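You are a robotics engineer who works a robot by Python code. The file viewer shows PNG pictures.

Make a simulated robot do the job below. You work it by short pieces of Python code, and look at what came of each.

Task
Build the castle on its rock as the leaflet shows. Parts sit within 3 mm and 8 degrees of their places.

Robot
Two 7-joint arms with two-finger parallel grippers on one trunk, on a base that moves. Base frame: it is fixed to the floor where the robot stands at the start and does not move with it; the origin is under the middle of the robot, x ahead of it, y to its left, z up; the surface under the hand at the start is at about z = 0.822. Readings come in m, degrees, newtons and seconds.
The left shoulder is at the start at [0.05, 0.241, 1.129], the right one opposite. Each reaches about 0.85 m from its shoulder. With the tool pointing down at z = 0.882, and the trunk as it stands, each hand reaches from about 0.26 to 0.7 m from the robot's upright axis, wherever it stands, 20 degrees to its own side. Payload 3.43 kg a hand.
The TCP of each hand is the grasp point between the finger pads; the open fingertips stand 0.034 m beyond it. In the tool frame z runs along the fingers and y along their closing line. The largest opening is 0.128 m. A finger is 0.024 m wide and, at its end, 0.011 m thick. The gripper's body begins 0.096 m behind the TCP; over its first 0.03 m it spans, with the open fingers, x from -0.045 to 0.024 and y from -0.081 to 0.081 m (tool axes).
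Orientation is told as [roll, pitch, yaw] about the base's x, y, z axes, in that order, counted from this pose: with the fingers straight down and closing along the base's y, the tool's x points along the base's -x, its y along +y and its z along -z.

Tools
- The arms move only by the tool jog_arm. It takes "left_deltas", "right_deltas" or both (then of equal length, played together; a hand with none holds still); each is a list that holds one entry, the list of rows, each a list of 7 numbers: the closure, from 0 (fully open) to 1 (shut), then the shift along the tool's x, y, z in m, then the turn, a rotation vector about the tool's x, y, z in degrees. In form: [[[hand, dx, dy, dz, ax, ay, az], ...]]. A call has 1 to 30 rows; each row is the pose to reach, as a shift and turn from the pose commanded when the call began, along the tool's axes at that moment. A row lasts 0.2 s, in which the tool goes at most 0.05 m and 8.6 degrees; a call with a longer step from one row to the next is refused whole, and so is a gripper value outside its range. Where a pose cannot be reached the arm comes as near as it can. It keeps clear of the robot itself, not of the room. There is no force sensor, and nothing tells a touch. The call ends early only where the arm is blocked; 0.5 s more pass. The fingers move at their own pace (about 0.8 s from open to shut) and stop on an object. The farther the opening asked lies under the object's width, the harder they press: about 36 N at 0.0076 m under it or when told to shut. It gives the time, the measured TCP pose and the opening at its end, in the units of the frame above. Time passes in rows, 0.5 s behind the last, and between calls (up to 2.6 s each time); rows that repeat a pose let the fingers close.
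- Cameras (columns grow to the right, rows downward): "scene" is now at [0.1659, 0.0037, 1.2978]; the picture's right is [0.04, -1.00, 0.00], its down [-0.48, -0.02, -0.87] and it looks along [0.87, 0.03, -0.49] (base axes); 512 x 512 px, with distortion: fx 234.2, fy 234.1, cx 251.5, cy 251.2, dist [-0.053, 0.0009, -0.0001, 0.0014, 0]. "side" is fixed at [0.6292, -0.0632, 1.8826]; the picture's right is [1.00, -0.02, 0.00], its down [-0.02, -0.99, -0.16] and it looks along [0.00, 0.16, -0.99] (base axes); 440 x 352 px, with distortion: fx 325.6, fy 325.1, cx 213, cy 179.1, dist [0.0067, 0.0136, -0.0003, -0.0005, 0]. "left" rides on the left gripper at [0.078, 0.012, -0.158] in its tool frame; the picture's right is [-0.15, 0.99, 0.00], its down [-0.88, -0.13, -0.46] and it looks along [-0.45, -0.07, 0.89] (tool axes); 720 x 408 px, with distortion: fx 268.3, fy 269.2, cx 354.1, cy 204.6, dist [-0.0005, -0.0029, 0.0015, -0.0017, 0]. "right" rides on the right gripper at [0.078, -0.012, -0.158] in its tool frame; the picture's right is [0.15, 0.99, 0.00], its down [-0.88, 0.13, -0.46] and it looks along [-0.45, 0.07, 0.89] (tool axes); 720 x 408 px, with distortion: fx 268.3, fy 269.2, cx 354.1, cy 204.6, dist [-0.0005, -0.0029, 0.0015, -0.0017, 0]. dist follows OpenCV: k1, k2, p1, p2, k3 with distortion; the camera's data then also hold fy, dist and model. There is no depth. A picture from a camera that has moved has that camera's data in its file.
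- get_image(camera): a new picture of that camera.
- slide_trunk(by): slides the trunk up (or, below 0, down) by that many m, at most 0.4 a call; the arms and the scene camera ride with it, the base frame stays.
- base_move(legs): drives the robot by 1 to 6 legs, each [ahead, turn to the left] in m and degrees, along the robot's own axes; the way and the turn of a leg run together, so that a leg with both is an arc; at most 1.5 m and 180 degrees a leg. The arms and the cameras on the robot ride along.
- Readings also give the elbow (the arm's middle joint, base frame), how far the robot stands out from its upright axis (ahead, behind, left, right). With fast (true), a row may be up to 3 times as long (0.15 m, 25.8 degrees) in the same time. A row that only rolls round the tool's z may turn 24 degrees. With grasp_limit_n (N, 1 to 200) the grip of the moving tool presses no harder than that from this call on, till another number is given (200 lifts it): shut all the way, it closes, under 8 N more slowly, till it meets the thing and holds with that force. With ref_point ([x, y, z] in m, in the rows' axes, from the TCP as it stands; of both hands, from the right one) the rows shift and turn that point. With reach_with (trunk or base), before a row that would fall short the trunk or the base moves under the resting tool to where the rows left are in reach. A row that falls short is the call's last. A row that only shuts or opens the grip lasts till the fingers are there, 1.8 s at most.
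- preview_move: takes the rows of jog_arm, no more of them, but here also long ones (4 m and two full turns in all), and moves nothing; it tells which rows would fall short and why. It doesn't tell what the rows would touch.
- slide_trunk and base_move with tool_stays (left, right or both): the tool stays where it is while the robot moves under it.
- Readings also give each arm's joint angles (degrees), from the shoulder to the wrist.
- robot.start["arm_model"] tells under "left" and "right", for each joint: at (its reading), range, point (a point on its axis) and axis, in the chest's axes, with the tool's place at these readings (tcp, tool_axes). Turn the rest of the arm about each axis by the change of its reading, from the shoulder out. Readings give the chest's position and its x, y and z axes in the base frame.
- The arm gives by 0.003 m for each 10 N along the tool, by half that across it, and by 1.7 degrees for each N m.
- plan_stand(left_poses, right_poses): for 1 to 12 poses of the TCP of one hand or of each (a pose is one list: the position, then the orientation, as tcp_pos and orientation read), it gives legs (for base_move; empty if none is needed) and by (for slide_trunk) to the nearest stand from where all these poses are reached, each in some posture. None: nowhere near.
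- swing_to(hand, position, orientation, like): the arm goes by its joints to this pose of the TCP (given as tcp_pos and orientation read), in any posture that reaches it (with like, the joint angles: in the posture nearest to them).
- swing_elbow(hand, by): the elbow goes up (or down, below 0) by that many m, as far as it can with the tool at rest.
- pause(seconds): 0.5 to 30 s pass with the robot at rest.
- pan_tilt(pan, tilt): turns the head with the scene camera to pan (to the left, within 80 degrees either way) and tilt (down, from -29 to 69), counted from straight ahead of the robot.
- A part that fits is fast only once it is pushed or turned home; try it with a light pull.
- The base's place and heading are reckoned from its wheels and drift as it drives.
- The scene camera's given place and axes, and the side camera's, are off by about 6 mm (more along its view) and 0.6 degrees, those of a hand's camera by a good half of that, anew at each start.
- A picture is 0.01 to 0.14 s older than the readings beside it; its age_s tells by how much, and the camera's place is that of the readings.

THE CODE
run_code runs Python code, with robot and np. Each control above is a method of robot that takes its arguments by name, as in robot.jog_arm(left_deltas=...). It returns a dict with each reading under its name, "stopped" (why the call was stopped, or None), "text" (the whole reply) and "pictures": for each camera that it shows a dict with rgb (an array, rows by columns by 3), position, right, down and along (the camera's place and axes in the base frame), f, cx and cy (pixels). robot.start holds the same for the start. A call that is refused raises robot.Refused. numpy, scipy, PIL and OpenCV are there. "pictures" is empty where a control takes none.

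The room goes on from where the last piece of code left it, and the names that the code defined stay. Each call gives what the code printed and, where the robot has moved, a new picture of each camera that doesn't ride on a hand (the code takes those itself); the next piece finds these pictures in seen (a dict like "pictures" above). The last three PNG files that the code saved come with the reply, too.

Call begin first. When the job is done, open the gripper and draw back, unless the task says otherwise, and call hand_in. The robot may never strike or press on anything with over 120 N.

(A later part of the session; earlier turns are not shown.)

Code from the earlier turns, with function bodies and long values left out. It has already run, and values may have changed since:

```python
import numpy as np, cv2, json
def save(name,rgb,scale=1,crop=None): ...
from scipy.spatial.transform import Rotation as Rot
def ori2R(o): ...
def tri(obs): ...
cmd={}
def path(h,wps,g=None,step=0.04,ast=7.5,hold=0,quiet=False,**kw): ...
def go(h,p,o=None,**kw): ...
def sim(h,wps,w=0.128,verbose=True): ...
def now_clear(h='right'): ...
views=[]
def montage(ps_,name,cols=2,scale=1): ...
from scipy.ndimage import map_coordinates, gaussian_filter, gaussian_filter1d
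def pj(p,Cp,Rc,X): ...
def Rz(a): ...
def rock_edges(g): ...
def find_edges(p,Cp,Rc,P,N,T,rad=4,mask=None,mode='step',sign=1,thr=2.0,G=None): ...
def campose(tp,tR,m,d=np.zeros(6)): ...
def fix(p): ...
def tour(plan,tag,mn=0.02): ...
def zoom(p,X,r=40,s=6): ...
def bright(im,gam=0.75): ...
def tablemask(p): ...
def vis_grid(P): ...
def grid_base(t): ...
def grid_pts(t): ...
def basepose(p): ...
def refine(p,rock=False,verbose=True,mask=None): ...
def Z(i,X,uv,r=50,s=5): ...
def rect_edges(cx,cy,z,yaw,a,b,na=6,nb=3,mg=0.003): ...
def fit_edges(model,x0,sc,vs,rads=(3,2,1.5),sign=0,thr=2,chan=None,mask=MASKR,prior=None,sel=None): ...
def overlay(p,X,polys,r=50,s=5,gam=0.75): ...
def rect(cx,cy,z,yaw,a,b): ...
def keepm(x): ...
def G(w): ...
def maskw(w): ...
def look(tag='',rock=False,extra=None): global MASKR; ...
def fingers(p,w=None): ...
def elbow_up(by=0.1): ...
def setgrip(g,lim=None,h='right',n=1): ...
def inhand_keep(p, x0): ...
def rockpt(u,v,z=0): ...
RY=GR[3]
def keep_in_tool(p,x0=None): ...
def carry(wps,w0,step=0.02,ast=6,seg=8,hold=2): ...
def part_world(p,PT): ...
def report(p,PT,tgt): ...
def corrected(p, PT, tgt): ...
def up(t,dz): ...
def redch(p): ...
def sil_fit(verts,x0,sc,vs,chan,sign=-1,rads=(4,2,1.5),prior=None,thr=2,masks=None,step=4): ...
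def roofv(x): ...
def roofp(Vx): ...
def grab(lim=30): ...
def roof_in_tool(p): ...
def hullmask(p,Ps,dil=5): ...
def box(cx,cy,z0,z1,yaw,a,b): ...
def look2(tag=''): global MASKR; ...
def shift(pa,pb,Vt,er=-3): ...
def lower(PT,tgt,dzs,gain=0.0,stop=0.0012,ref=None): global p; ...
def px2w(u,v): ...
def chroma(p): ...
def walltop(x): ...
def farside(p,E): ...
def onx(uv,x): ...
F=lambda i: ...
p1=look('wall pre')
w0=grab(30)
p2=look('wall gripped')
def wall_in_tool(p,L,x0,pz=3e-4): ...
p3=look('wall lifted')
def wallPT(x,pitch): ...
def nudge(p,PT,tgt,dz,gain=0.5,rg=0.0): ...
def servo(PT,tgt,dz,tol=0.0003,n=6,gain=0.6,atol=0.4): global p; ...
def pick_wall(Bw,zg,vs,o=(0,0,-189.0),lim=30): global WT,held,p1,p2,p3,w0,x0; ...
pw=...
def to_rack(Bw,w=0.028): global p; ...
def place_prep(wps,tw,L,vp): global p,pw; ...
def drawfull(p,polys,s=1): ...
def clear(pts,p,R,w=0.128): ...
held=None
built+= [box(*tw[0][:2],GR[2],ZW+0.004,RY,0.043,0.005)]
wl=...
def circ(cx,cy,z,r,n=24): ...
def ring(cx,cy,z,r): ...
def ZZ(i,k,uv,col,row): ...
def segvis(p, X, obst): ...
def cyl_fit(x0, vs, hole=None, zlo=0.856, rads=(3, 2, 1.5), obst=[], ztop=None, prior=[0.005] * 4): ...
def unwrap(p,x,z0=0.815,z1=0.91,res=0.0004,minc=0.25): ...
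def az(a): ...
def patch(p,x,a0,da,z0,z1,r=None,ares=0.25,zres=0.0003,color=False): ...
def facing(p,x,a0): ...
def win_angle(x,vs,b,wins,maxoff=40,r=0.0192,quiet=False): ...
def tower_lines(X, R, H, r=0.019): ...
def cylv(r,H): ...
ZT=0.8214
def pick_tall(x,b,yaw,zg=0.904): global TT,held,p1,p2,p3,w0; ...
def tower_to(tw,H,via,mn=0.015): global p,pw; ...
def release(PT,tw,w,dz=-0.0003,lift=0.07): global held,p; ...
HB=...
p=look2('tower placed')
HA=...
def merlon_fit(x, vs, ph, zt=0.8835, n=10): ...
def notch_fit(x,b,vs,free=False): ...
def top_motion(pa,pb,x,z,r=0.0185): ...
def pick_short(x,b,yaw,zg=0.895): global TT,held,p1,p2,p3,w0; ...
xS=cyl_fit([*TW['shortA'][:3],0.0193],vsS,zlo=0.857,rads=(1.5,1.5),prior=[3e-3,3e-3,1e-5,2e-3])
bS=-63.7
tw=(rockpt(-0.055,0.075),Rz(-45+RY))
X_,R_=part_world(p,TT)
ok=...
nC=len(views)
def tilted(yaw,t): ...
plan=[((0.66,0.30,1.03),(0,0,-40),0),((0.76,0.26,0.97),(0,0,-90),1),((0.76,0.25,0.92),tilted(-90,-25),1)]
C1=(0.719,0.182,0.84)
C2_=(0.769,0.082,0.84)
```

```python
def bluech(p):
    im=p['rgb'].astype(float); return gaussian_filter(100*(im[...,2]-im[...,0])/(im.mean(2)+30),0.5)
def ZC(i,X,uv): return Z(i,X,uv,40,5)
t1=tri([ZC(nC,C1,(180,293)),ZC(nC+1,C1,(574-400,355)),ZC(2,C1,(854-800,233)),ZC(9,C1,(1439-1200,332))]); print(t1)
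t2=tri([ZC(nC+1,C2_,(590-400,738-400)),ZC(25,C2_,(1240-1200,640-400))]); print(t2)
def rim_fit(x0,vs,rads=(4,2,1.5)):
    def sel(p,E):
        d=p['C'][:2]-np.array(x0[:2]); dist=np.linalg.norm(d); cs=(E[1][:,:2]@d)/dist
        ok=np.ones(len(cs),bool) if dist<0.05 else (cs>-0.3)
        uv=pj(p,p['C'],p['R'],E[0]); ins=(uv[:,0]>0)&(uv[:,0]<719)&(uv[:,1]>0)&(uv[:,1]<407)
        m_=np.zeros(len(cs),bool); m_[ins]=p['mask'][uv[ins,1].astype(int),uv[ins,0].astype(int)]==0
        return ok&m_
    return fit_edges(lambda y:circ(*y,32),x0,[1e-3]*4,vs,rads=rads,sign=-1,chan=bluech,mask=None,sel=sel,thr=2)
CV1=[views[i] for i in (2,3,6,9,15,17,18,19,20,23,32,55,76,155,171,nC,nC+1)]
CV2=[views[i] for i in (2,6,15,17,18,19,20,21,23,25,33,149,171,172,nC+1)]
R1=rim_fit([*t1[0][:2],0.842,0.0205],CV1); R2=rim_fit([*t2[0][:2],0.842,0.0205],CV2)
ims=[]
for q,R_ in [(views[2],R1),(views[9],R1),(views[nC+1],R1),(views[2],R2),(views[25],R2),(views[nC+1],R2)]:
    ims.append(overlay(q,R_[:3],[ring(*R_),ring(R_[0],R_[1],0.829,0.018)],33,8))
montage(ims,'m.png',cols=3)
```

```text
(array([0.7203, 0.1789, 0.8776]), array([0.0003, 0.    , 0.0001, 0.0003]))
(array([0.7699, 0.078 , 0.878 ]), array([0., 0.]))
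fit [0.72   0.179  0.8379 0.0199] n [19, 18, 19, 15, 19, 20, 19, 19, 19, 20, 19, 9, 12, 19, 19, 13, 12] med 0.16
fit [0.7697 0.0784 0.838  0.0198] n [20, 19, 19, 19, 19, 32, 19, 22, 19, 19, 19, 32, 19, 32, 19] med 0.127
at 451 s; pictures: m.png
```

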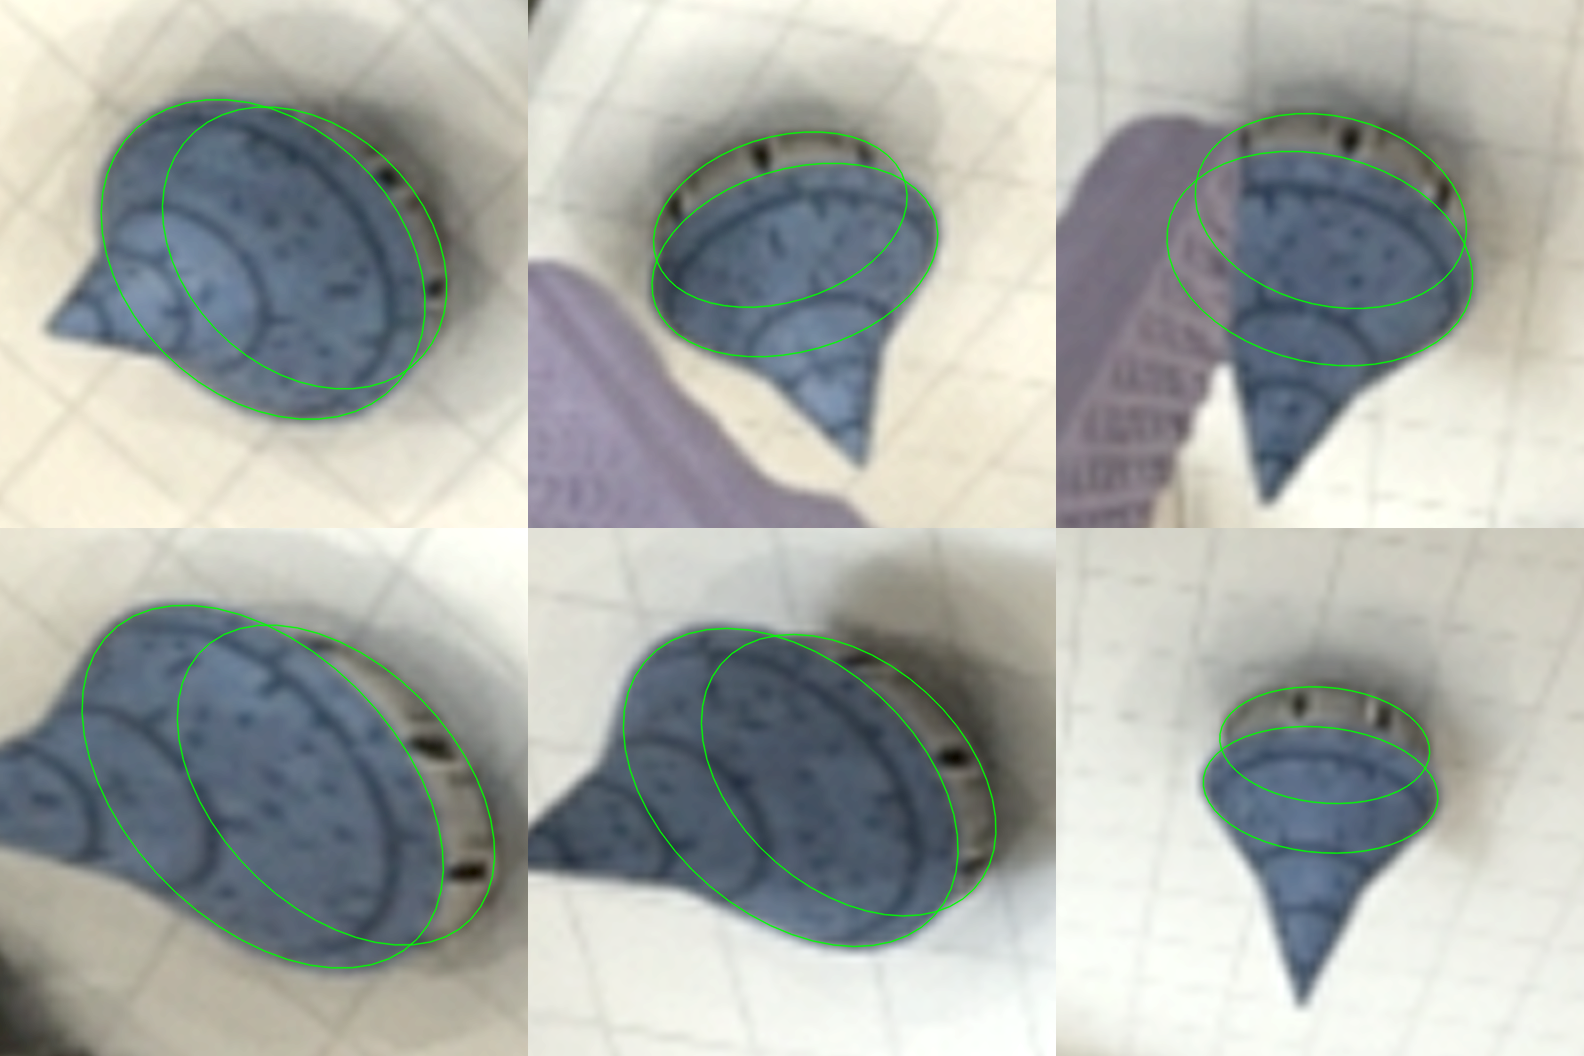

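```python
def cone_lines(X,R):
    L=[ring(0,0,0.009,0.0199),ring(0,0,0,0.018),np.array([(0,0,0.049),(0,0,0.040)])]
    return [P@R.T+X for P in L]
ZD=0.829
def pick_cone(x,yaw,zg=0.864):
    global p1,p2,p3,w0,TT,held
    o=(0,0,yaw)
    go('right',(x[0],x[1],zg+0.035),o,step=0.012,hold=1,quiet=True,g=G(0.056)); now_clear()
    go('right',(x[0],x[1],zg),o,step=0.01,hold=2); now_clear()
    p1=look('cone pre'); w0=grab(20); p2=look('cone gripped')
    dxy,ang=top_motion(p1,p2,x,0.845,r=0.016)
    tp,tR=p2['tool']; TT=(tR.T@(np.r_[np.array(x[:2])+dxy,ZD]-tp),tR.T@Rz(yaw)); held=np.r_[ring(0,0,0.009,0.02),ring(0,0,0,0.018),[(0,0,0.049)]]@TT[1].T+TT[0]; print('TT',TT[0]*1e3)
    carry([(cmd['right'][0]+[0,0,0.012],None)],w0,step=0.005); p3=look('cone lifted'); shift(p2,p3,held)
    montage([overlay(p1,(x[0],x[1],0.845),cone_lines(np.r_[x[:2],ZD],np.eye(3)),45,6)]+[overlay(q,(x[0],x[1],0.845),cone_lines(*part_world(q,TT)),45,6) for q in (p2,p3)],'m.png',cols=3)
yaw=RY-90
go('right',(0.75,0.22,0.96),(0,0,yaw),quiet=True,g=G(0.056)); go('right',(R1[0]+0.01,R1[1]+0.005,0.93),(0,0,yaw),quiet=True,step=0.02)
elbow_up(0.08)
m_,e=sim('right',[((R1[0],R1[1],0.899),(0,0,yaw)),((R1[0],R1[1],0.864),(0,0,yaw))],w=0.056)
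if m_>0.015: pick_cone(R1,yaw)
```

```text
right t=454.2 pos [0.7306 0.1825 0.9298] ori [ -0.1  -0.2 -91.6] w 0.0563 err mm [ 0.6 -1.5 -0.2] deg [-0.2  0.1  0. ] q [120.5, 40.2, -146.1, 102.3, -70.5, 53.2, -15.1] elb [0.6453, -0.0454, 1.34]
{'upper': 0.179, 'fore': 0.069, 'body': 0.025, 'wrist': 0.038, 'cam': 0.106, 'fing': 0.079, 'wall': 0.266, 'back': 0.155}
sim q [ 111.   39. -147.  101.  -78.   46.  -10.] err 0.0 elb [ 0.6559 -0.0294  1.3071] {'upper': 0.15, 'fore': 0.021, 'body': 0.022, 'wrist': 0.028, 'cam': 0.099, 'fing': 0.079, 'wall': 0.269, 'back': 0.161}
{'upper': 0.16, 'fore': 0.041, 'body': 0.022, 'wrist': 0.028, 'cam': 0.1, 'fing': 0.08, 'wall': 0.262, 'back': 0.166}
right t=456.4 pos [0.7196 0.1783 0.8634] ori [ -0.1  -0.3 -91.6] w 0.0563 err mm [-0.4 -0.7 -0.6] deg [-0.3  0.1  0. ] q [106.0, 43.9, -137.8, 101.0, -83.9, 52.6, -8.9] elb [0.6566, -0.0483, 1.2789]
{'upper': 0.129, 'fore': 0.017, 'body': 0.034, 'wrist': 0.028, 'cam': 0.1, 'fing': 0.093, 'wall': 0.258, 'back': 0.166}
view 242 n 0 175 med 0.036 tool-cmd mm [-0.12 -0.07 -0.03] [-0.28  0.06 -0.  ]
right t=458.8 pos [0.7197 0.1782 0.8634] ori [ -0.1  -0.3 -91.6] w 0.0388 err mm [-0.3 -0.8 -0.6] deg [-0.3  0.1  0. ] q [106.0, 43.9, -137.8, 101.0, -83.9, 52.6, -8.9] elb [0.6566, -0.0483, 1.2789]
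view 243 n 0 172 med 0.041 tool-cmd mm [-0.01 -0.13 -0.05] [-0.27  0.05 -0.01]
   top moved mm [ 0.0263 -0.0489] turned -0.22 cc 0.91
TT [ 0.2494  0.0604 34.9462]
right t=459.9 pos [0.7193 0.1794 0.877 ] ori [ -0.1  -0.3 -91.6] w 0.0388 err mm [-0.7  0.4  1. ] deg [-0.3  0.1  0. ] q [104.3, 46.9, -132.1, 102.0, -86.0, 57.6, -8.8] elb [0.6538, -0.0648, 1.2734]
view 244 n 0 180 med 0.033 tool-cmd mm [-0.03  0.46 -0.33] [-0.25  0.07  0.  ]
   in-hand shift px [ 0.0181 -0.0076] cc 0.97
at 460 s; pictures: scene, side, m.png
```

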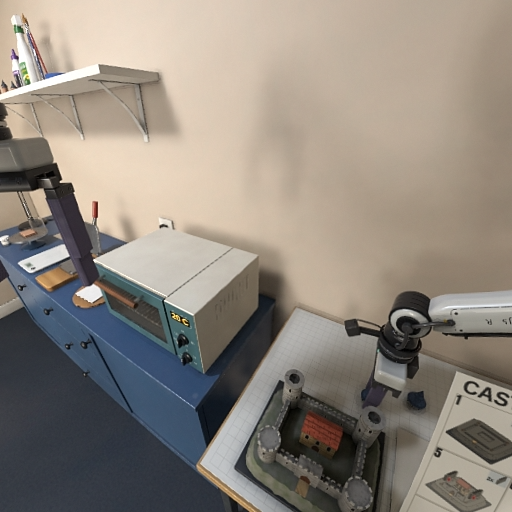

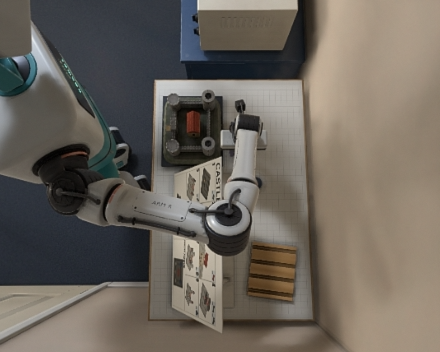

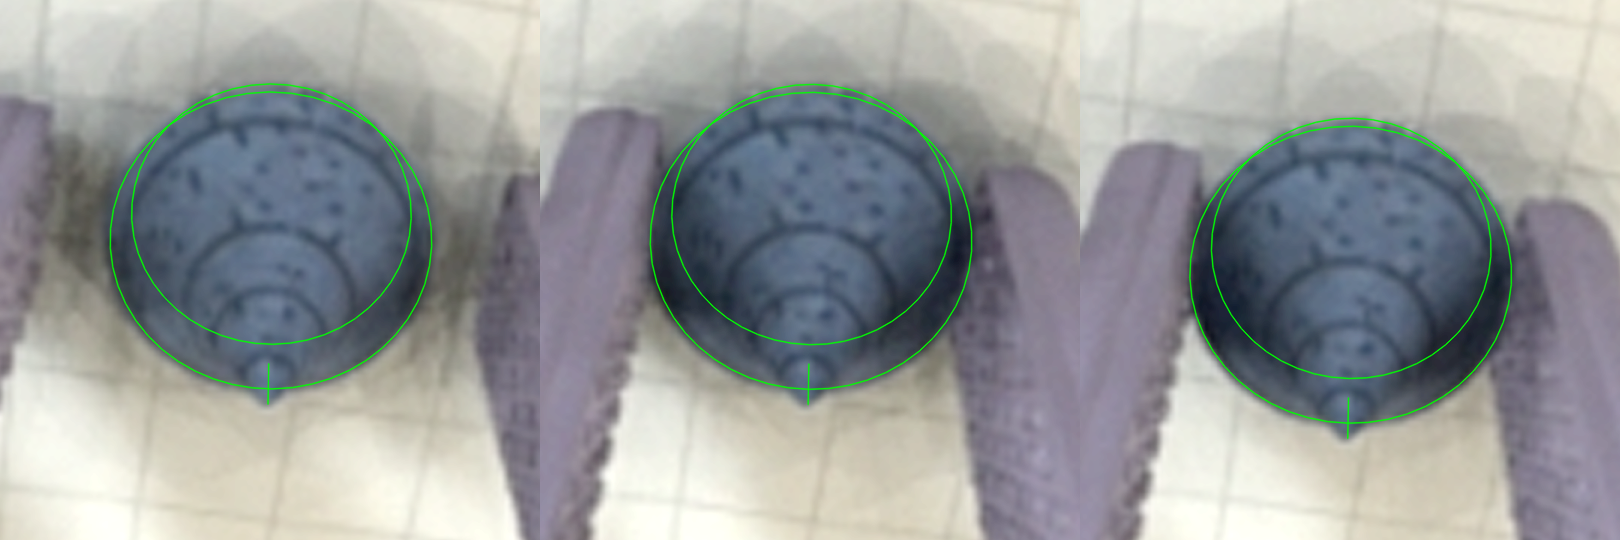

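```python
go('right',p2['cmd'][0]+[0,0,0.0005],p2['cmd'][1],step=0.005,hold=1,quiet=True)
w0=grab(30)
carry([(cmd['right'][0]+[0,0,0.012],None)],w0,step=0.005); p3=look('cone lifted'); shift(p2,p3,held)
def cone_to(tw,via):
    global p,pw
    cp,cR=corrected(dict(cmd=(np.zeros(3),np.eye(3)),tool=(np.zeros(3),np.eye(3))),TT,up(tw,0.03))
    wps=via(cp,cR)+[(cp,cR)]
    m_,e=sim('right',wps+[(cp-[0,0,0.03],cR)],w=0.055)
    if m_<0.012 or e>1e-3: print('not going'); return False
    ok=carry(wps,w0,step=0.018); now_clear()
    p=look2('cone over'); shift(p3,p,held); report(p,TT,tw); pw=p
    if ok: print(servo(TT,tw,0.012,tol=0.00035))
    save('r.png',overlay(p,tw[0],cone_lines(*part_world(p,TT))+[ring(*tw[0],0.0198)],55,8))
tw=(np.array([HA[0],HA[1],0.9454]),Rz(yaw))
cone_to(tw,lambda cp,cR:[((R1[0]+0.005,R1[1]+0.005,0.95),None),((0.72,0.28,1.015),cR),((cp[0]+0.03,cp[1],1.015),cR)])
```

```text
right t=462.2 pos [0.72   0.1809 0.8634] ori [ -0.1  -0.4 -91.6] w 0.0385 err mm [ 0.   1.9 -1.1] deg [-0.4  0.1  0. ] q [99.5, 48.3, -127.0, 101.1, -89.1, 59.9, -8.6] elb [0.6553, -0.0688, 1.2531]
right t=463.9 pos [0.7193 0.1795 0.876 ] ori [ -0.1  -0.4 -91.6] w 0.0385 err mm [-0.7  0.5 -0.5] deg [-0.4  0.1  0. ] q [98.0, 50.5, -122.4, 102.3, -90.4, 63.7, -8.6] elb [0.6534, -0.0808, 1.2491]
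view 245 n 0 187 med 0.035 tool-cmd mm [-0.09 -0.21 -0.26] [-0.29  0.06 -0.03]
   in-hand shift px [0.0188 0.0195] cc 0.97
sim q [ 106.   25. -113.  101.  -78.   73.   12.] err 0.0 elb [0.6581 0.052  1.3031] {'upper': 0.106, 'fore': 0.034, 'body': 0.023, 'wrist': 0.03, 'cam': 0.101, 'fing': 0.071, 'wall': 0.218, 'back': 0.161}
right t=469.0 pos [0.6231 0.3377 1.0111] ori [ -0.2  -0.3 -91.5] w 0.0385 err mm [-0.9  0.9  0.8] deg [-0.   0.2  0.1] q [109.4, 25.8, -110.4, 101.2, -74.6, 75.9, 11.3] elb [0.6549, 0.0462, 1.3177]
{'upper': 0.157, 'fore': 0.15, 'body': 0.177, 'wrist': 0.196, 'cam': 0.261, 'fing': 0.21, 'wall': 0.358, 'back': 0.263}
view 246 n 0 270 med 0.054 tool-cmd mm [0.03 0.16 0.24] [ 0.02  0.   -0.03]
   in-hand shift px [ 0.0637 -0.0115] cc 0.93
   part-target mm [ 0.03  0.17 30.24] deg [ 0.02  0.   -0.03]
view 247 n 0 262 med 0.052 tool-cmd mm [ 0.1   0.17 -0.25] [-0.    0.06 -0.01]
   part-target mm [ 0.05  0.07 11.75] deg [-0.    0.06 -0.01]
True
at 470 s; pictures: scene, side, r.png
```

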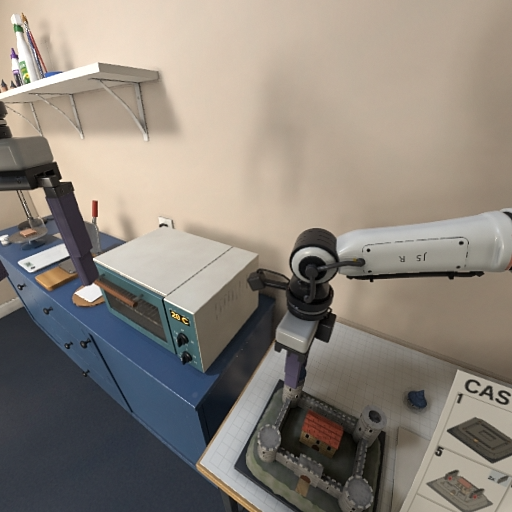

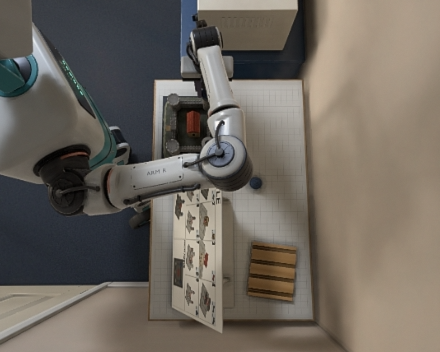

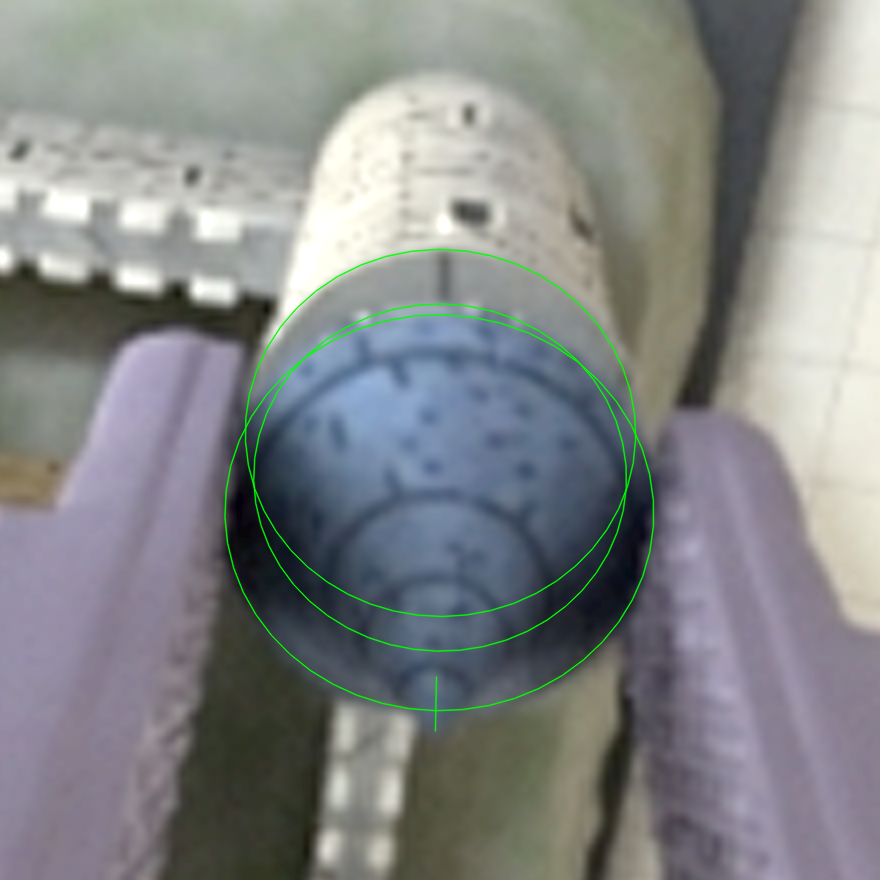

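```python
ok=lower(TT,tw,[0.009,0.0065,0.004,0.002,0,-0.002,-0.0035],gain=0.15,ref=pw)
save('r.png',overlay(p,tw[0],cone_lines(*part_world(p,TT))+[ring(*tw[0],0.0198)],55,7))
```

```text
view 248 n 0 257 med 0.05 tool-cmd mm [ 0.16  0.15 -0.4 ] [ 0.01  0.03 -0.03]
 dz 9.0 w 0.0385
   part-target mm [0.12 0.05 8.6 ] deg [ 0.01  0.03 -0.03]
   in-hand shift px [-0.0357 -0.0122] cc 0.98
view 249 n 0 259 med 0.055 tool-cmd mm [ 0.26  0.35 -0.51] [ 0.02  0.02 -0.02]
 dz 6.5 w 0.0385
   part-target mm [0.21 0.23 5.99] deg [ 0.02  0.02 -0.02]
   in-hand shift px [-0.0162  0.0128] cc 0.98
view 250 n 0 257 med 0.047 tool-cmd mm [ 0.42  0.39 -0.33] [-0.    0.02 -0.03]
 dz 4.0 w 0.0385
   part-target mm [0.33 0.24 3.67] deg [-0.    0.02 -0.03]
   in-hand shift px [-0.014   0.0026] cc 0.98
view 251 n 0 261 med 0.058 tool-cmd mm [ 0.56  0.45 -0.4 ] [-0.01  0.05 -0.03]
 dz 2.0 w 0.0385
   part-target mm [0.41 0.25 1.6 ] deg [-0.01  0.05 -0.03]
   in-hand shift px [-0.0193  0.006 ] cc 0.98
view 252 n 0 257 med 0.052 tool-cmd mm [0.42 0.57 0.5 ] [ 0.01  0.03 -0.02]
 dz 0.0 w 0.0385
   part-target mm [0.22 0.35 0.5 ] deg [ 0.01  0.03 -0.02]
   in-hand shift px [-0.0447  0.0039] cc 0.98
view 253 n 0 257 med 0.049 tool-cmd mm [0.45 0.64 2.47] [ 0.03  0.05 -0.03]
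 dz -2.0 w 0.0385
   part-target mm [0.2  0.37 0.47] deg [ 0.03  0.05 -0.03]
   in-hand shift px [-0.0734 -0.0295] cc 0.98
contact
at 473 s; pictures: scene, side, r.png
```

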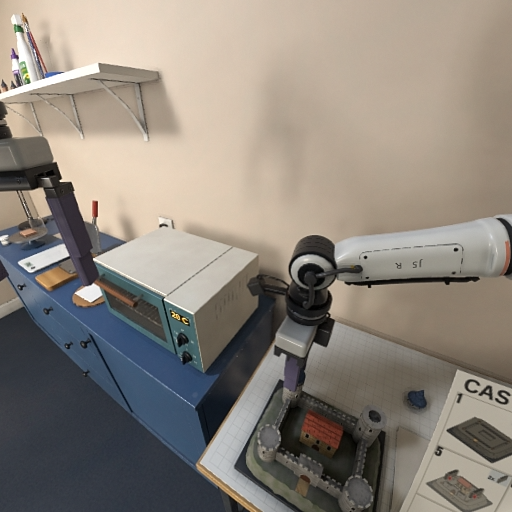

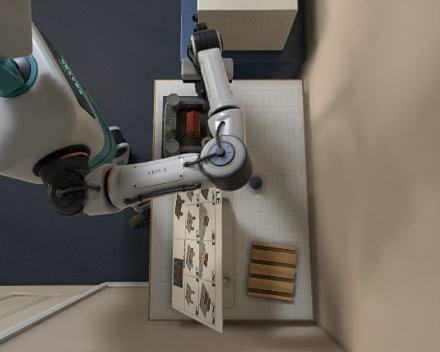

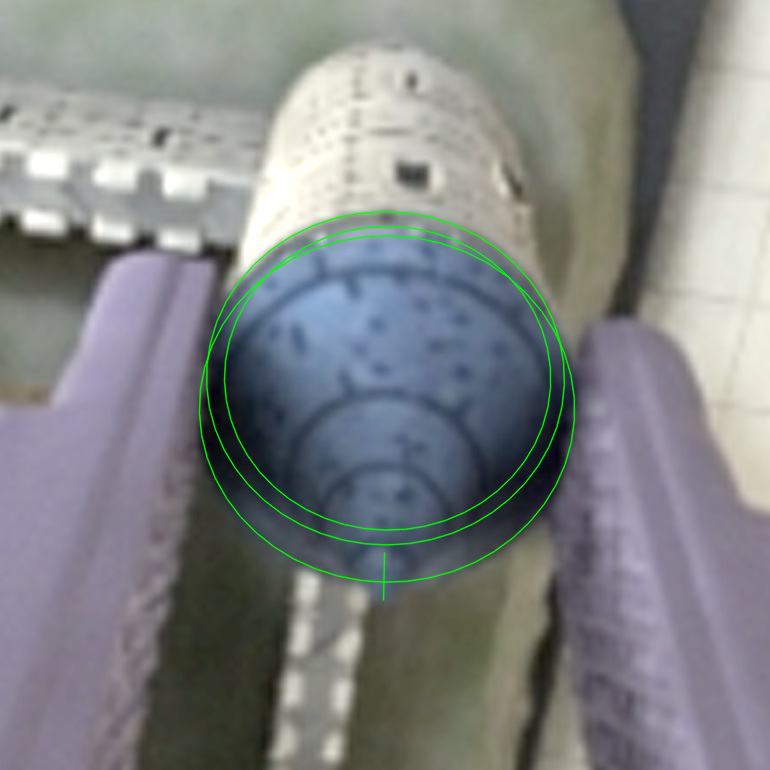

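```python
release(TT,tw,0.058,dz=0.0004,lift=0.075)
built.append(np.r_[ring(0,0,0.009,0.02),ring(0,0,0,0.02),[(0,0,0.05)]]+tw[0])
p=look2('cone placed'); save('r2.png',overlay(p,tw[0],cone_lines(tw[0]+[0,0,0.0005],np.eye(3)),60,6))
path('right',[((0.72,0.30,1.055),None),((0.785,0.15,0.97),None),((R2[0]+0.01,R2[1],0.93),None)],g=G(0.056),step=0.03); now_clear()
elbow_up(0.08)
m_,e=sim('right',[((R2[0],R2[1],0.899),(0,0,yaw)),((R2[0],R2[1],0.864),(0,0,yaw))],w=0.056)
```

```text
view 254 n 0 258 med 0.053 tool-cmd mm [0.68 0.62 0.08] [ 0.09  0.09 -0.03]
   part-target mm [0.32 0.25 0.48] deg [ 0.09  0.09 -0.03]
right t=474.4 pos [0.6238 0.3359 0.9801] ori [ -0.3  -0.2 -91.5] w 0.0576 err mm [ 0.1 -0.4 -0.6] deg [0.1 0.3 0.1] q [106.3, 25.5, -112.1, 101.3, -77.7, 73.1, 12.1] elb [0.6574, 0.0511, 1.3019]
right t=475.9 pos [0.624  0.3365 1.0562] ori [ -0.2  -0.2 -91.5] w 0.0576 err mm [0.3 0.2 0.5] deg [0.1 0.2 0.1] q [113.6, 26.3, -107.7, 100.2, -70.0, 80.3, 9.8] elb [0.6445, 0.0428, 1.3389]
view 255 n 0 261 med 0.067 tool-cmd mm [0.48 0.18 0.13] [ 0.14  0.08 -0.02]
right t=479.2 pos [0.7784 0.0779 0.9303] ori [ -0.1   0.1 -91.5] w 0.0558 err mm [-1.3 -0.5  0.3] deg [0.4 0.  0.1] q [103.1, 66.3, -118.8, 97.9, -86.9, 72.9, -29.4] elb [0.6165, -0.1552, 1.2543]
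{'upper': 0.106, 'fore': 0.071, 'body': 0.056, 'wrist': 0.079, 'cam': 0.084, 'fing': 0.097, 'wall': 0.153, 'back': 0.108}
right t=480.3 pos [0.7803 0.0791 0.9303] ori [  0.   -0.2 -91.5] w 0.0558 err mm [0.6 0.7 0.3] deg [ 0.1 -0.   0.1] q [122.5, 58.2, -146.1, 97.9, -75.6, 61.5, -31.3] elb [0.6161, -0.1327, 1.3058]
{'upper': 0.156, 'fore': 0.084, 'body': 0.057, 'wrist': 0.08, 'cam': 0.085, 'fing': 0.099, 'wall': 0.178, 'back': 0.106}
sim q [ 113.   56. -147.   96.  -79.   52.  -29.] err 0.0 elb [ 0.6316 -0.1168  1.2825] {'upper': 0.132, 'fore': 0.044, 'body': 0.054, 'wrist': 0.07, 'cam': 0.075, 'fing': 0.102, 'wall': 0.179, 'back': 0.111}
at 480 s; pictures: scene, side, r2.png
```

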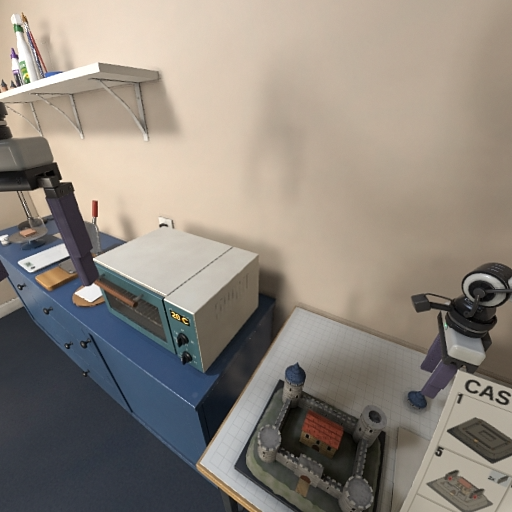

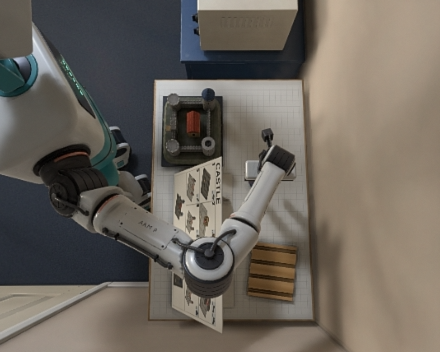

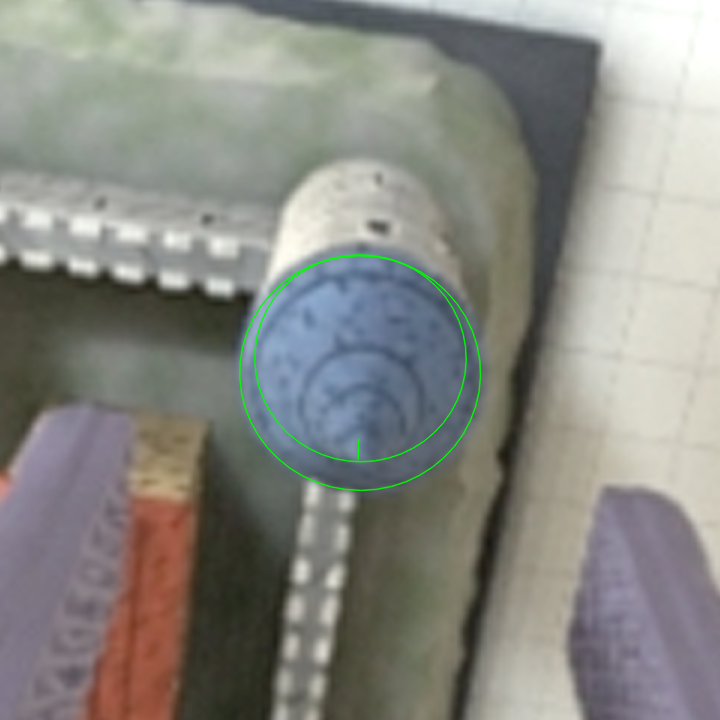

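```python
def uw(q,R_): return unwrap(q,[R_[0],R_[1],0,0.0178],z0=0.824,z1=0.84,res=0.0003,minc=0.4)
a=np.vstack([uw(views[i],R1) for i in (2,3,6,9,19,20,23,nC+1)]); b=np.vstack([uw(views[i],R2) for i in (2,6,15,23,25,27,28,nC+1)])
montage([a,b],'m.png',scale=2)
```

```text
at 480 s; pictures: m.png
```

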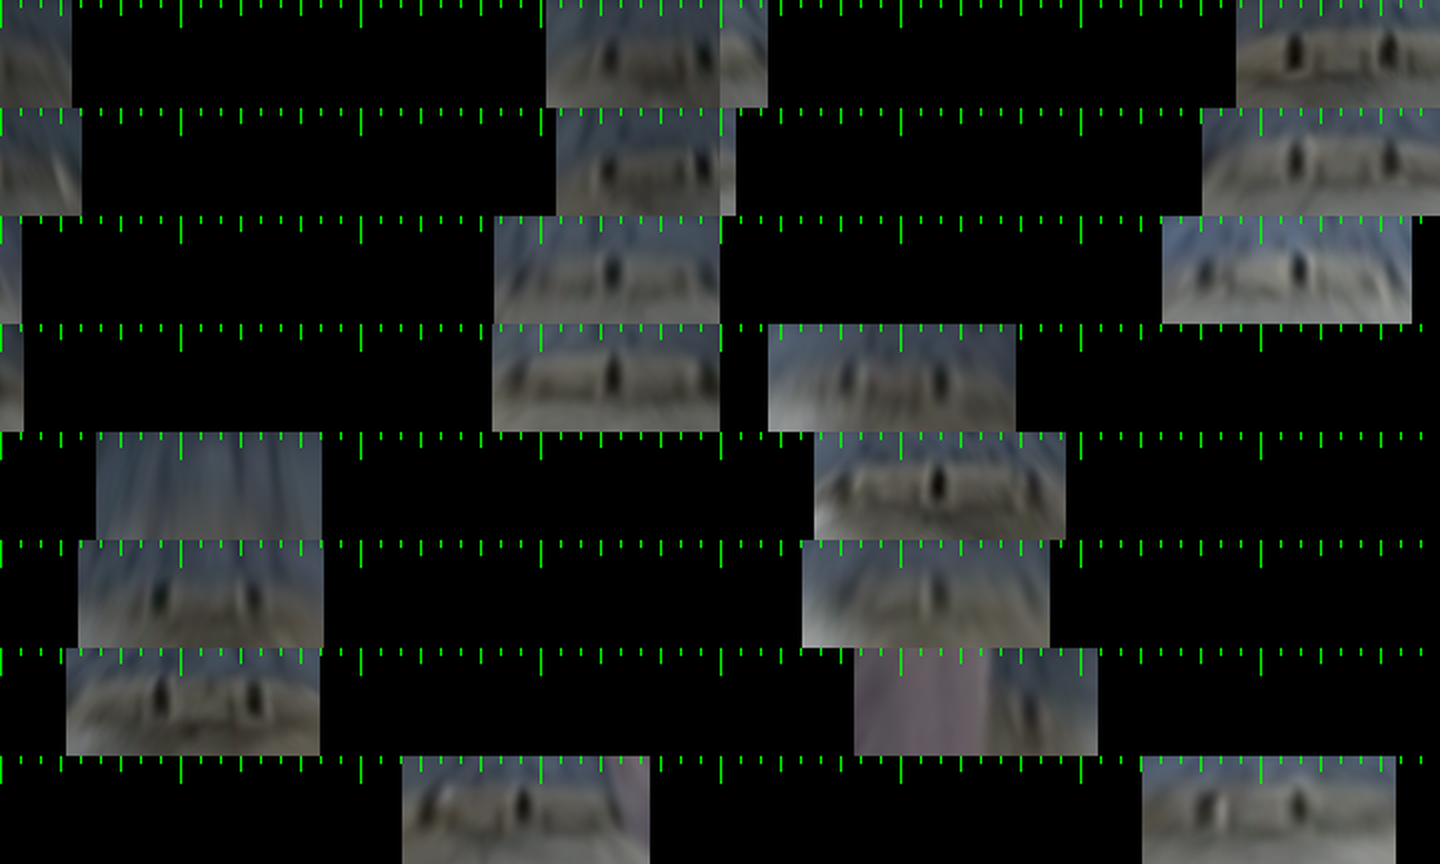

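```python
def pick_cone(x,yaw,zg=0.864):
    global p1,p2,p3,w0,TT,held
    o=(0,0,yaw)
    go('right',(x[0],x[1],zg+0.035),o,step=0.012,hold=1,quiet=True,g=G(0.056)); now_clear()
    go('right',(x[0],x[1],zg),o,step=0.01,hold=2); now_clear()
    p1=look('cone pre'); w0=grab(30); p2=look('cone gripped')
    dxy,ang=top_motion(p1,p2,x,0.845,r=0.016)
    tp,tR=p2['tool']; TT=(tR.T@(np.r_[np.array(x[:2])+dxy,ZD]-tp),tR.T@Rz(yaw)); held=np.r_[ring(0,0,0.009,0.02),ring(0,0,0,0.018),[(0,0,0.049)]]@TT[1].T+TT[0]; print('TT',TT[0]*1e3)
    carry([(cmd['right'][0]+[0,0,0.012],None)],w0,step=0.005); p3=look('cone lifted'); shift(p2,p3,held)
    montage([overlay(p1,(x[0],x[1],0.845),cone_lines(np.r_[x[:2],ZD],np.eye(3)),45,6)]+[overlay(q,(x[0],x[1],0.845),cone_lines(*part_world(q,TT)),45,6) for q in (p2,p3)],'m.png',cols=3)
yp=yaw+21.1
m_,e=sim('right',[((R2[0],R2[1],0.92),(0,0,yp)),((R2[0],R2[1],0.864),(0,0,yp))],w=0.056)
if m_>0.015:
    go('right',(R2[0],R2[1],0.92),(0,0,yp),quiet=True)
    pick_cone(R2,yp)
    tw=(np.array([HB[0],HB[1],0.9454]),Rz(yaw))
    if 0.037<w0<0.04: cone_to(tw,lambda cp,cR:[((R2[0]+0.005,R2[1]+0.005,0.95),None),((0.77,0.19,1.015),cR),((cp[0]+0.03,0.195,1.015),cR)])
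```

```text
sim q [ 112.   57. -146.   96.  -80.   52.  -50.] err 0.0 elb [ 0.6311 -0.1188  1.28  ] {'upper': 0.13, 'fore': 0.043, 'body': 0.042, 'wrist': 0.057, 'cam': 0.055, 'fing': 0.093, 'wall': 0.173, 'back': 0.106}
{'upper': 0.117, 'fore': 0.056, 'body': 0.05, 'wrist': 0.057, 'cam': 0.056, 'fing': 0.103, 'wall': 0.163, 'back': 0.106}
right t=483.8 pos [0.7701 0.0778 0.865 ] ori [ -0.2  -0.3 -70.5] w 0.0558 err mm [ 0.4 -0.6  1. ] deg [-0.3  0.1  0. ] q [97.5, 63.8, -123.5, 96.6, -89.8, 63.2, -48.3] elb [0.6228, -0.1459, 1.2382]
{'upper': 0.089, 'fore': 0.032, 'body': 0.068, 'wrist': 0.057, 'cam': 0.057, 'fing': 0.121, 'wall': 0.165, 'back': 0.105}
view 256 n 0 160 med 0.026 tool-cmd mm [-0.15 -0.37  0.26] [-0.25  0.02  0.04]
right t=485.7 pos [0.7701 0.0778 0.865 ] ori [ -0.2  -0.3 -70.5] w 0.0387 err mm [ 0.4 -0.6  1. ] deg [-0.3  0.1  0. ] q [97.5, 63.8, -123.5, 96.6, -89.8, 63.2, -48.4] elb [0.6228, -0.1459, 1.2382]
view 257 n 0 156 med 0.024 tool-cmd mm [ 0.01 -0.27  0.31] [-0.24 -0.    0.03]
   top moved mm [-0.0392 -0.0637] turned 0.36 cc 0.93
TT [ 0.3522  0.0767 35.3103]
right t=486.8 pos [0.77   0.08   0.8766] ori [ -0.2  -0.3 -70.5] w 0.0387 err mm [0.3 1.6 0.6] deg [-0.3  0.1  0. ] q [98.8, 64.5, -122.9, 97.6, -89.5, 65.0, -48.3] elb [0.622, -0.151, 1.2409]
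view 258 n 0 172 med 0.025 tool-cmd mm [-0.41  0.33  0.28] [-0.23  0.   -0.  ]
   in-hand shift px [ 0.0078 -0.0111] cc 0.99
sim q [ 112.   54. -118.  126.  -85.   75.    9.] err 0.0 elb [ 0.6371 -0.1028  1.2923] {'upper': 0.1, 'fore': 0.052, 'body': 0.025, 'wrist': 0.058, 'cam': 0.057, 'fing': 0.059, 'wall': 0.151, 'back': 0.101}
right t=492.3 pos [0.6204 0.1872 1.0105] ori [ -0.2  -0.3 -91.6] w 0.0387 err mm [ 0.6  0.4 -0.2] deg [-0.1  0.1 -0. ] q [115.3, 54.5, -114.7, 125.4, -80.0, 79.2, 7.7] elb [0.6355, -0.1085, 1.2982]
{'upper': 0.149, 'fore': 0.116, 'body': 0.031, 'wrist': 0.085, 'cam': 0.119, 'fing': 0.059, 'wall': 0.204, 'back': 0.265}
view 259 n 0 350 med 0.053 tool-cmd mm [1.11 0.42 0.54] [-0.04  0.    0.07]
   in-hand shift px [ 0.257  -0.0835] cc 0.88
   part-target mm [ 1.1   0.4  30.54] deg [-0.04  0.    0.07]
view 260 n 0 340 med 0.046 tool-cmd mm [0.71 0.2  0.42] [-0.12  0.    0.15]
   part-target mm [ 0.04 -0.11 12.42] deg [-0.12  0.    0.15]
True
at 493 s; pictures: scene, side, m.png, r.png
```

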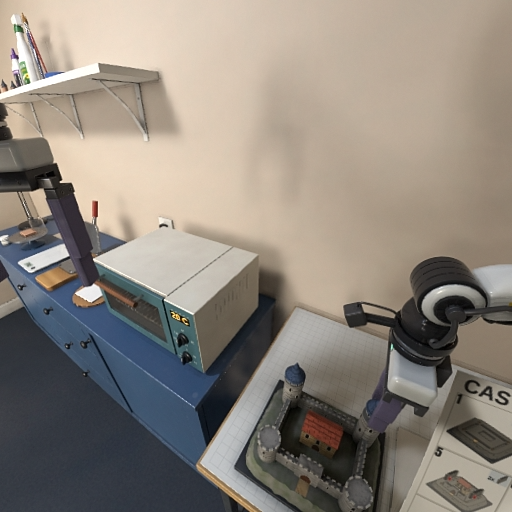

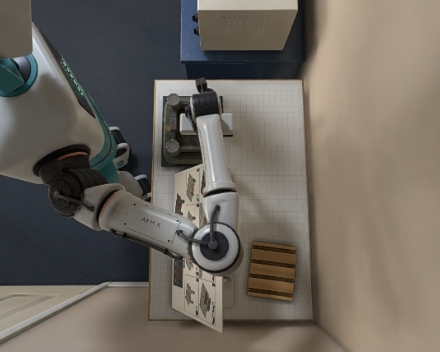

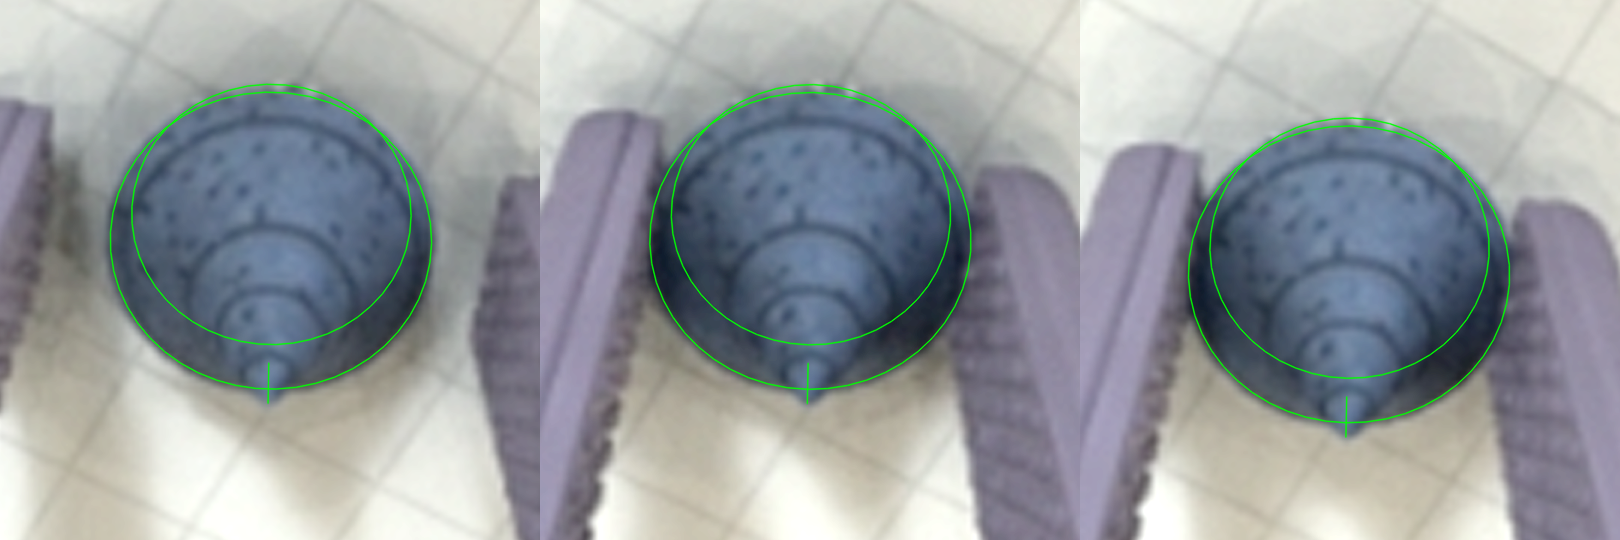

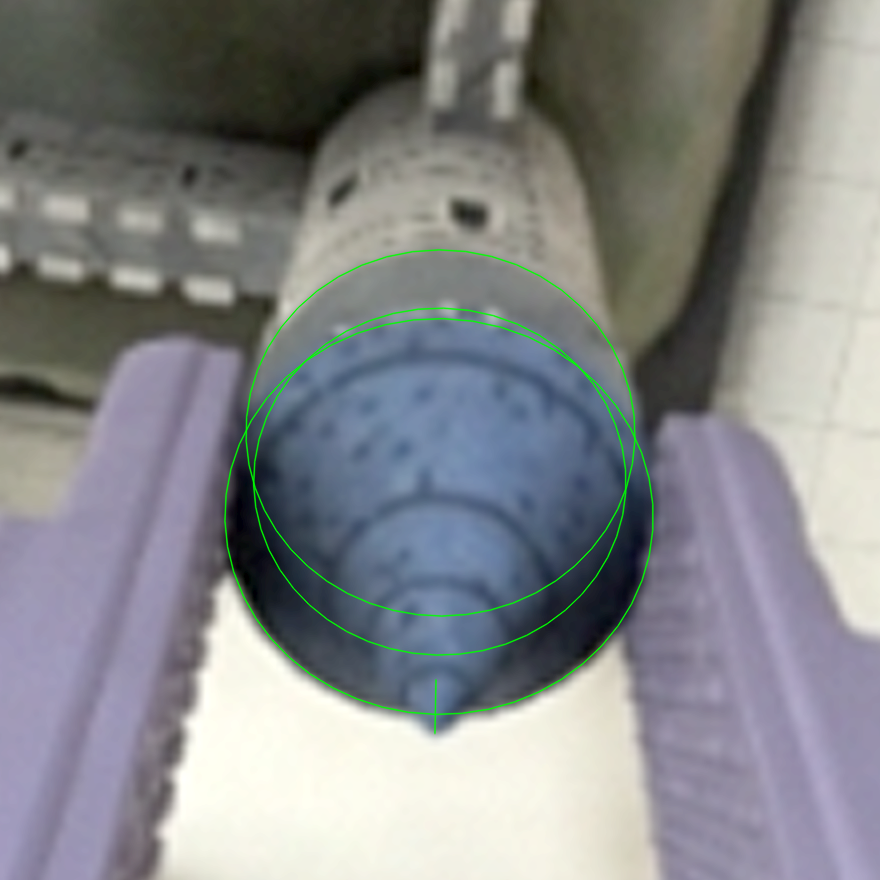

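```python
ok=lower(TT,tw,[0.009,0.0065,0.004,0.002,0,-0.002,-0.0035],gain=0.15,ref=pw)
dzf=part_world(p,TT)[0][2]-tw[0][2]; print('final dz',dzf)
if dzf<0.001:
    release(TT,tw,0.058,dz=0.0004,lift=0.08)
    built.append(np.r_[ring(0,0,0.009,0.02),ring(0,0,0,0.02),[(0,0,0.05)]]+tw[0])
    p=look2('cone placed'); save('r2.png',overlay(p,tw[0],cone_lines(tw[0]+[0,0,0.0005],np.eye(3)),60,6))
```

```text
view 261 n 0 345 med 0.052 tool-cmd mm [0.84 0.05 0.19] [-0.11  0.05  0.09]
 dz 9.0 w 0.0387
   part-target mm [ 0.14 -0.24  9.19] deg [-0.11  0.05  0.09]
   in-hand shift px [ 0.0067 -0.0191] cc 0.99
view 262 n 0 331 med 0.05 tool-cmd mm [ 0.32 -0.08 -0.17] [-0.1   0.07  0.09]
 dz 6.5 w 0.0387
   part-target mm [-0.41 -0.33  6.33] deg [-0.1   0.07  0.09]
   in-hand shift px [ 0.0067 -0.0042] cc 0.99
view 263 n 0 336 med 0.051 tool-cmd mm [ 0.15 -0.12 -0.01] [-0.09  0.02  0.08]
 dz 4.0 w 0.0387
   part-target mm [-0.49 -0.31  3.99] deg [-0.09  0.02  0.08]
   in-hand shift px [-0.0007 -0.0128] cc 0.99
view 264 n 0 336 med 0.056 tool-cmd mm [ 0.11 -0.15 -0.2 ] [-0.1   0.01  0.1 ]
 dz 2.0 w 0.0387
   part-target mm [-0.45 -0.3   1.8 ] deg [-0.1   0.01  0.1 ]
   in-hand shift px [-0.     -0.0148] cc 0.99
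view 265 n 0 336 med 0.049 tool-cmd mm [ 0.11 -0.17  0.66] [-0.1   0.02  0.09]
 dz 0.0 w 0.0387
   part-target mm [-0.38 -0.27  0.66] deg [-0.1   0.02  0.09]
   in-hand shift px [ 0.0063 -0.0245] cc 0.99
view 266 n 0 342 med 0.039 tool-cmd mm [-0.01 -0.11  2.55] [-0.06 -0.13  0.08]
 dz -2.0 w 0.0387
   part-target mm [-0.36 -0.15  0.55] deg [-0.06 -0.13  0.08]
   in-hand shift px [ 0.0147 -0.0182] cc 0.99
contact
final dz 0.0005520092575095337
view 267 n 0 335 med 0.048 tool-cmd mm [0.8  0.52 0.23] [-0.07 -0.01  0.12]
   part-target mm [0.52 0.53 0.63] deg [-0.07 -0.01  0.12]
right t=497.7 pos [0.6197 0.1881 0.9808] ori [ -0.1  -0.4 -91.5] w 0.0576 err mm [ 0.2  1.2 -0.3] deg [-0.2  0.   0.1] q [112.1, 53.7, -117.8, 125.6, -84.8, 75.1, 8.9] elb [0.6388, -0.0994, 1.2951]
right t=499.4 pos [0.6186 0.1862 1.0611] ori [ -0.2  -0.3 -91.5] w 0.0576 err mm [-0.9 -0.7 -0. ] deg [-0.1  0.1  0.1] q [121.2, 54.5, -111.7, 124.1, -72.8, 84.2, 6.2] elb [0.627, -0.1086, 1.3231]
view 268 n 0 333 med 0.063 tool-cmd mm [ 0.62  0.19 -0.14] [0.   0.01 0.13]
at 499 s; pictures: scene, side, r2.png
```

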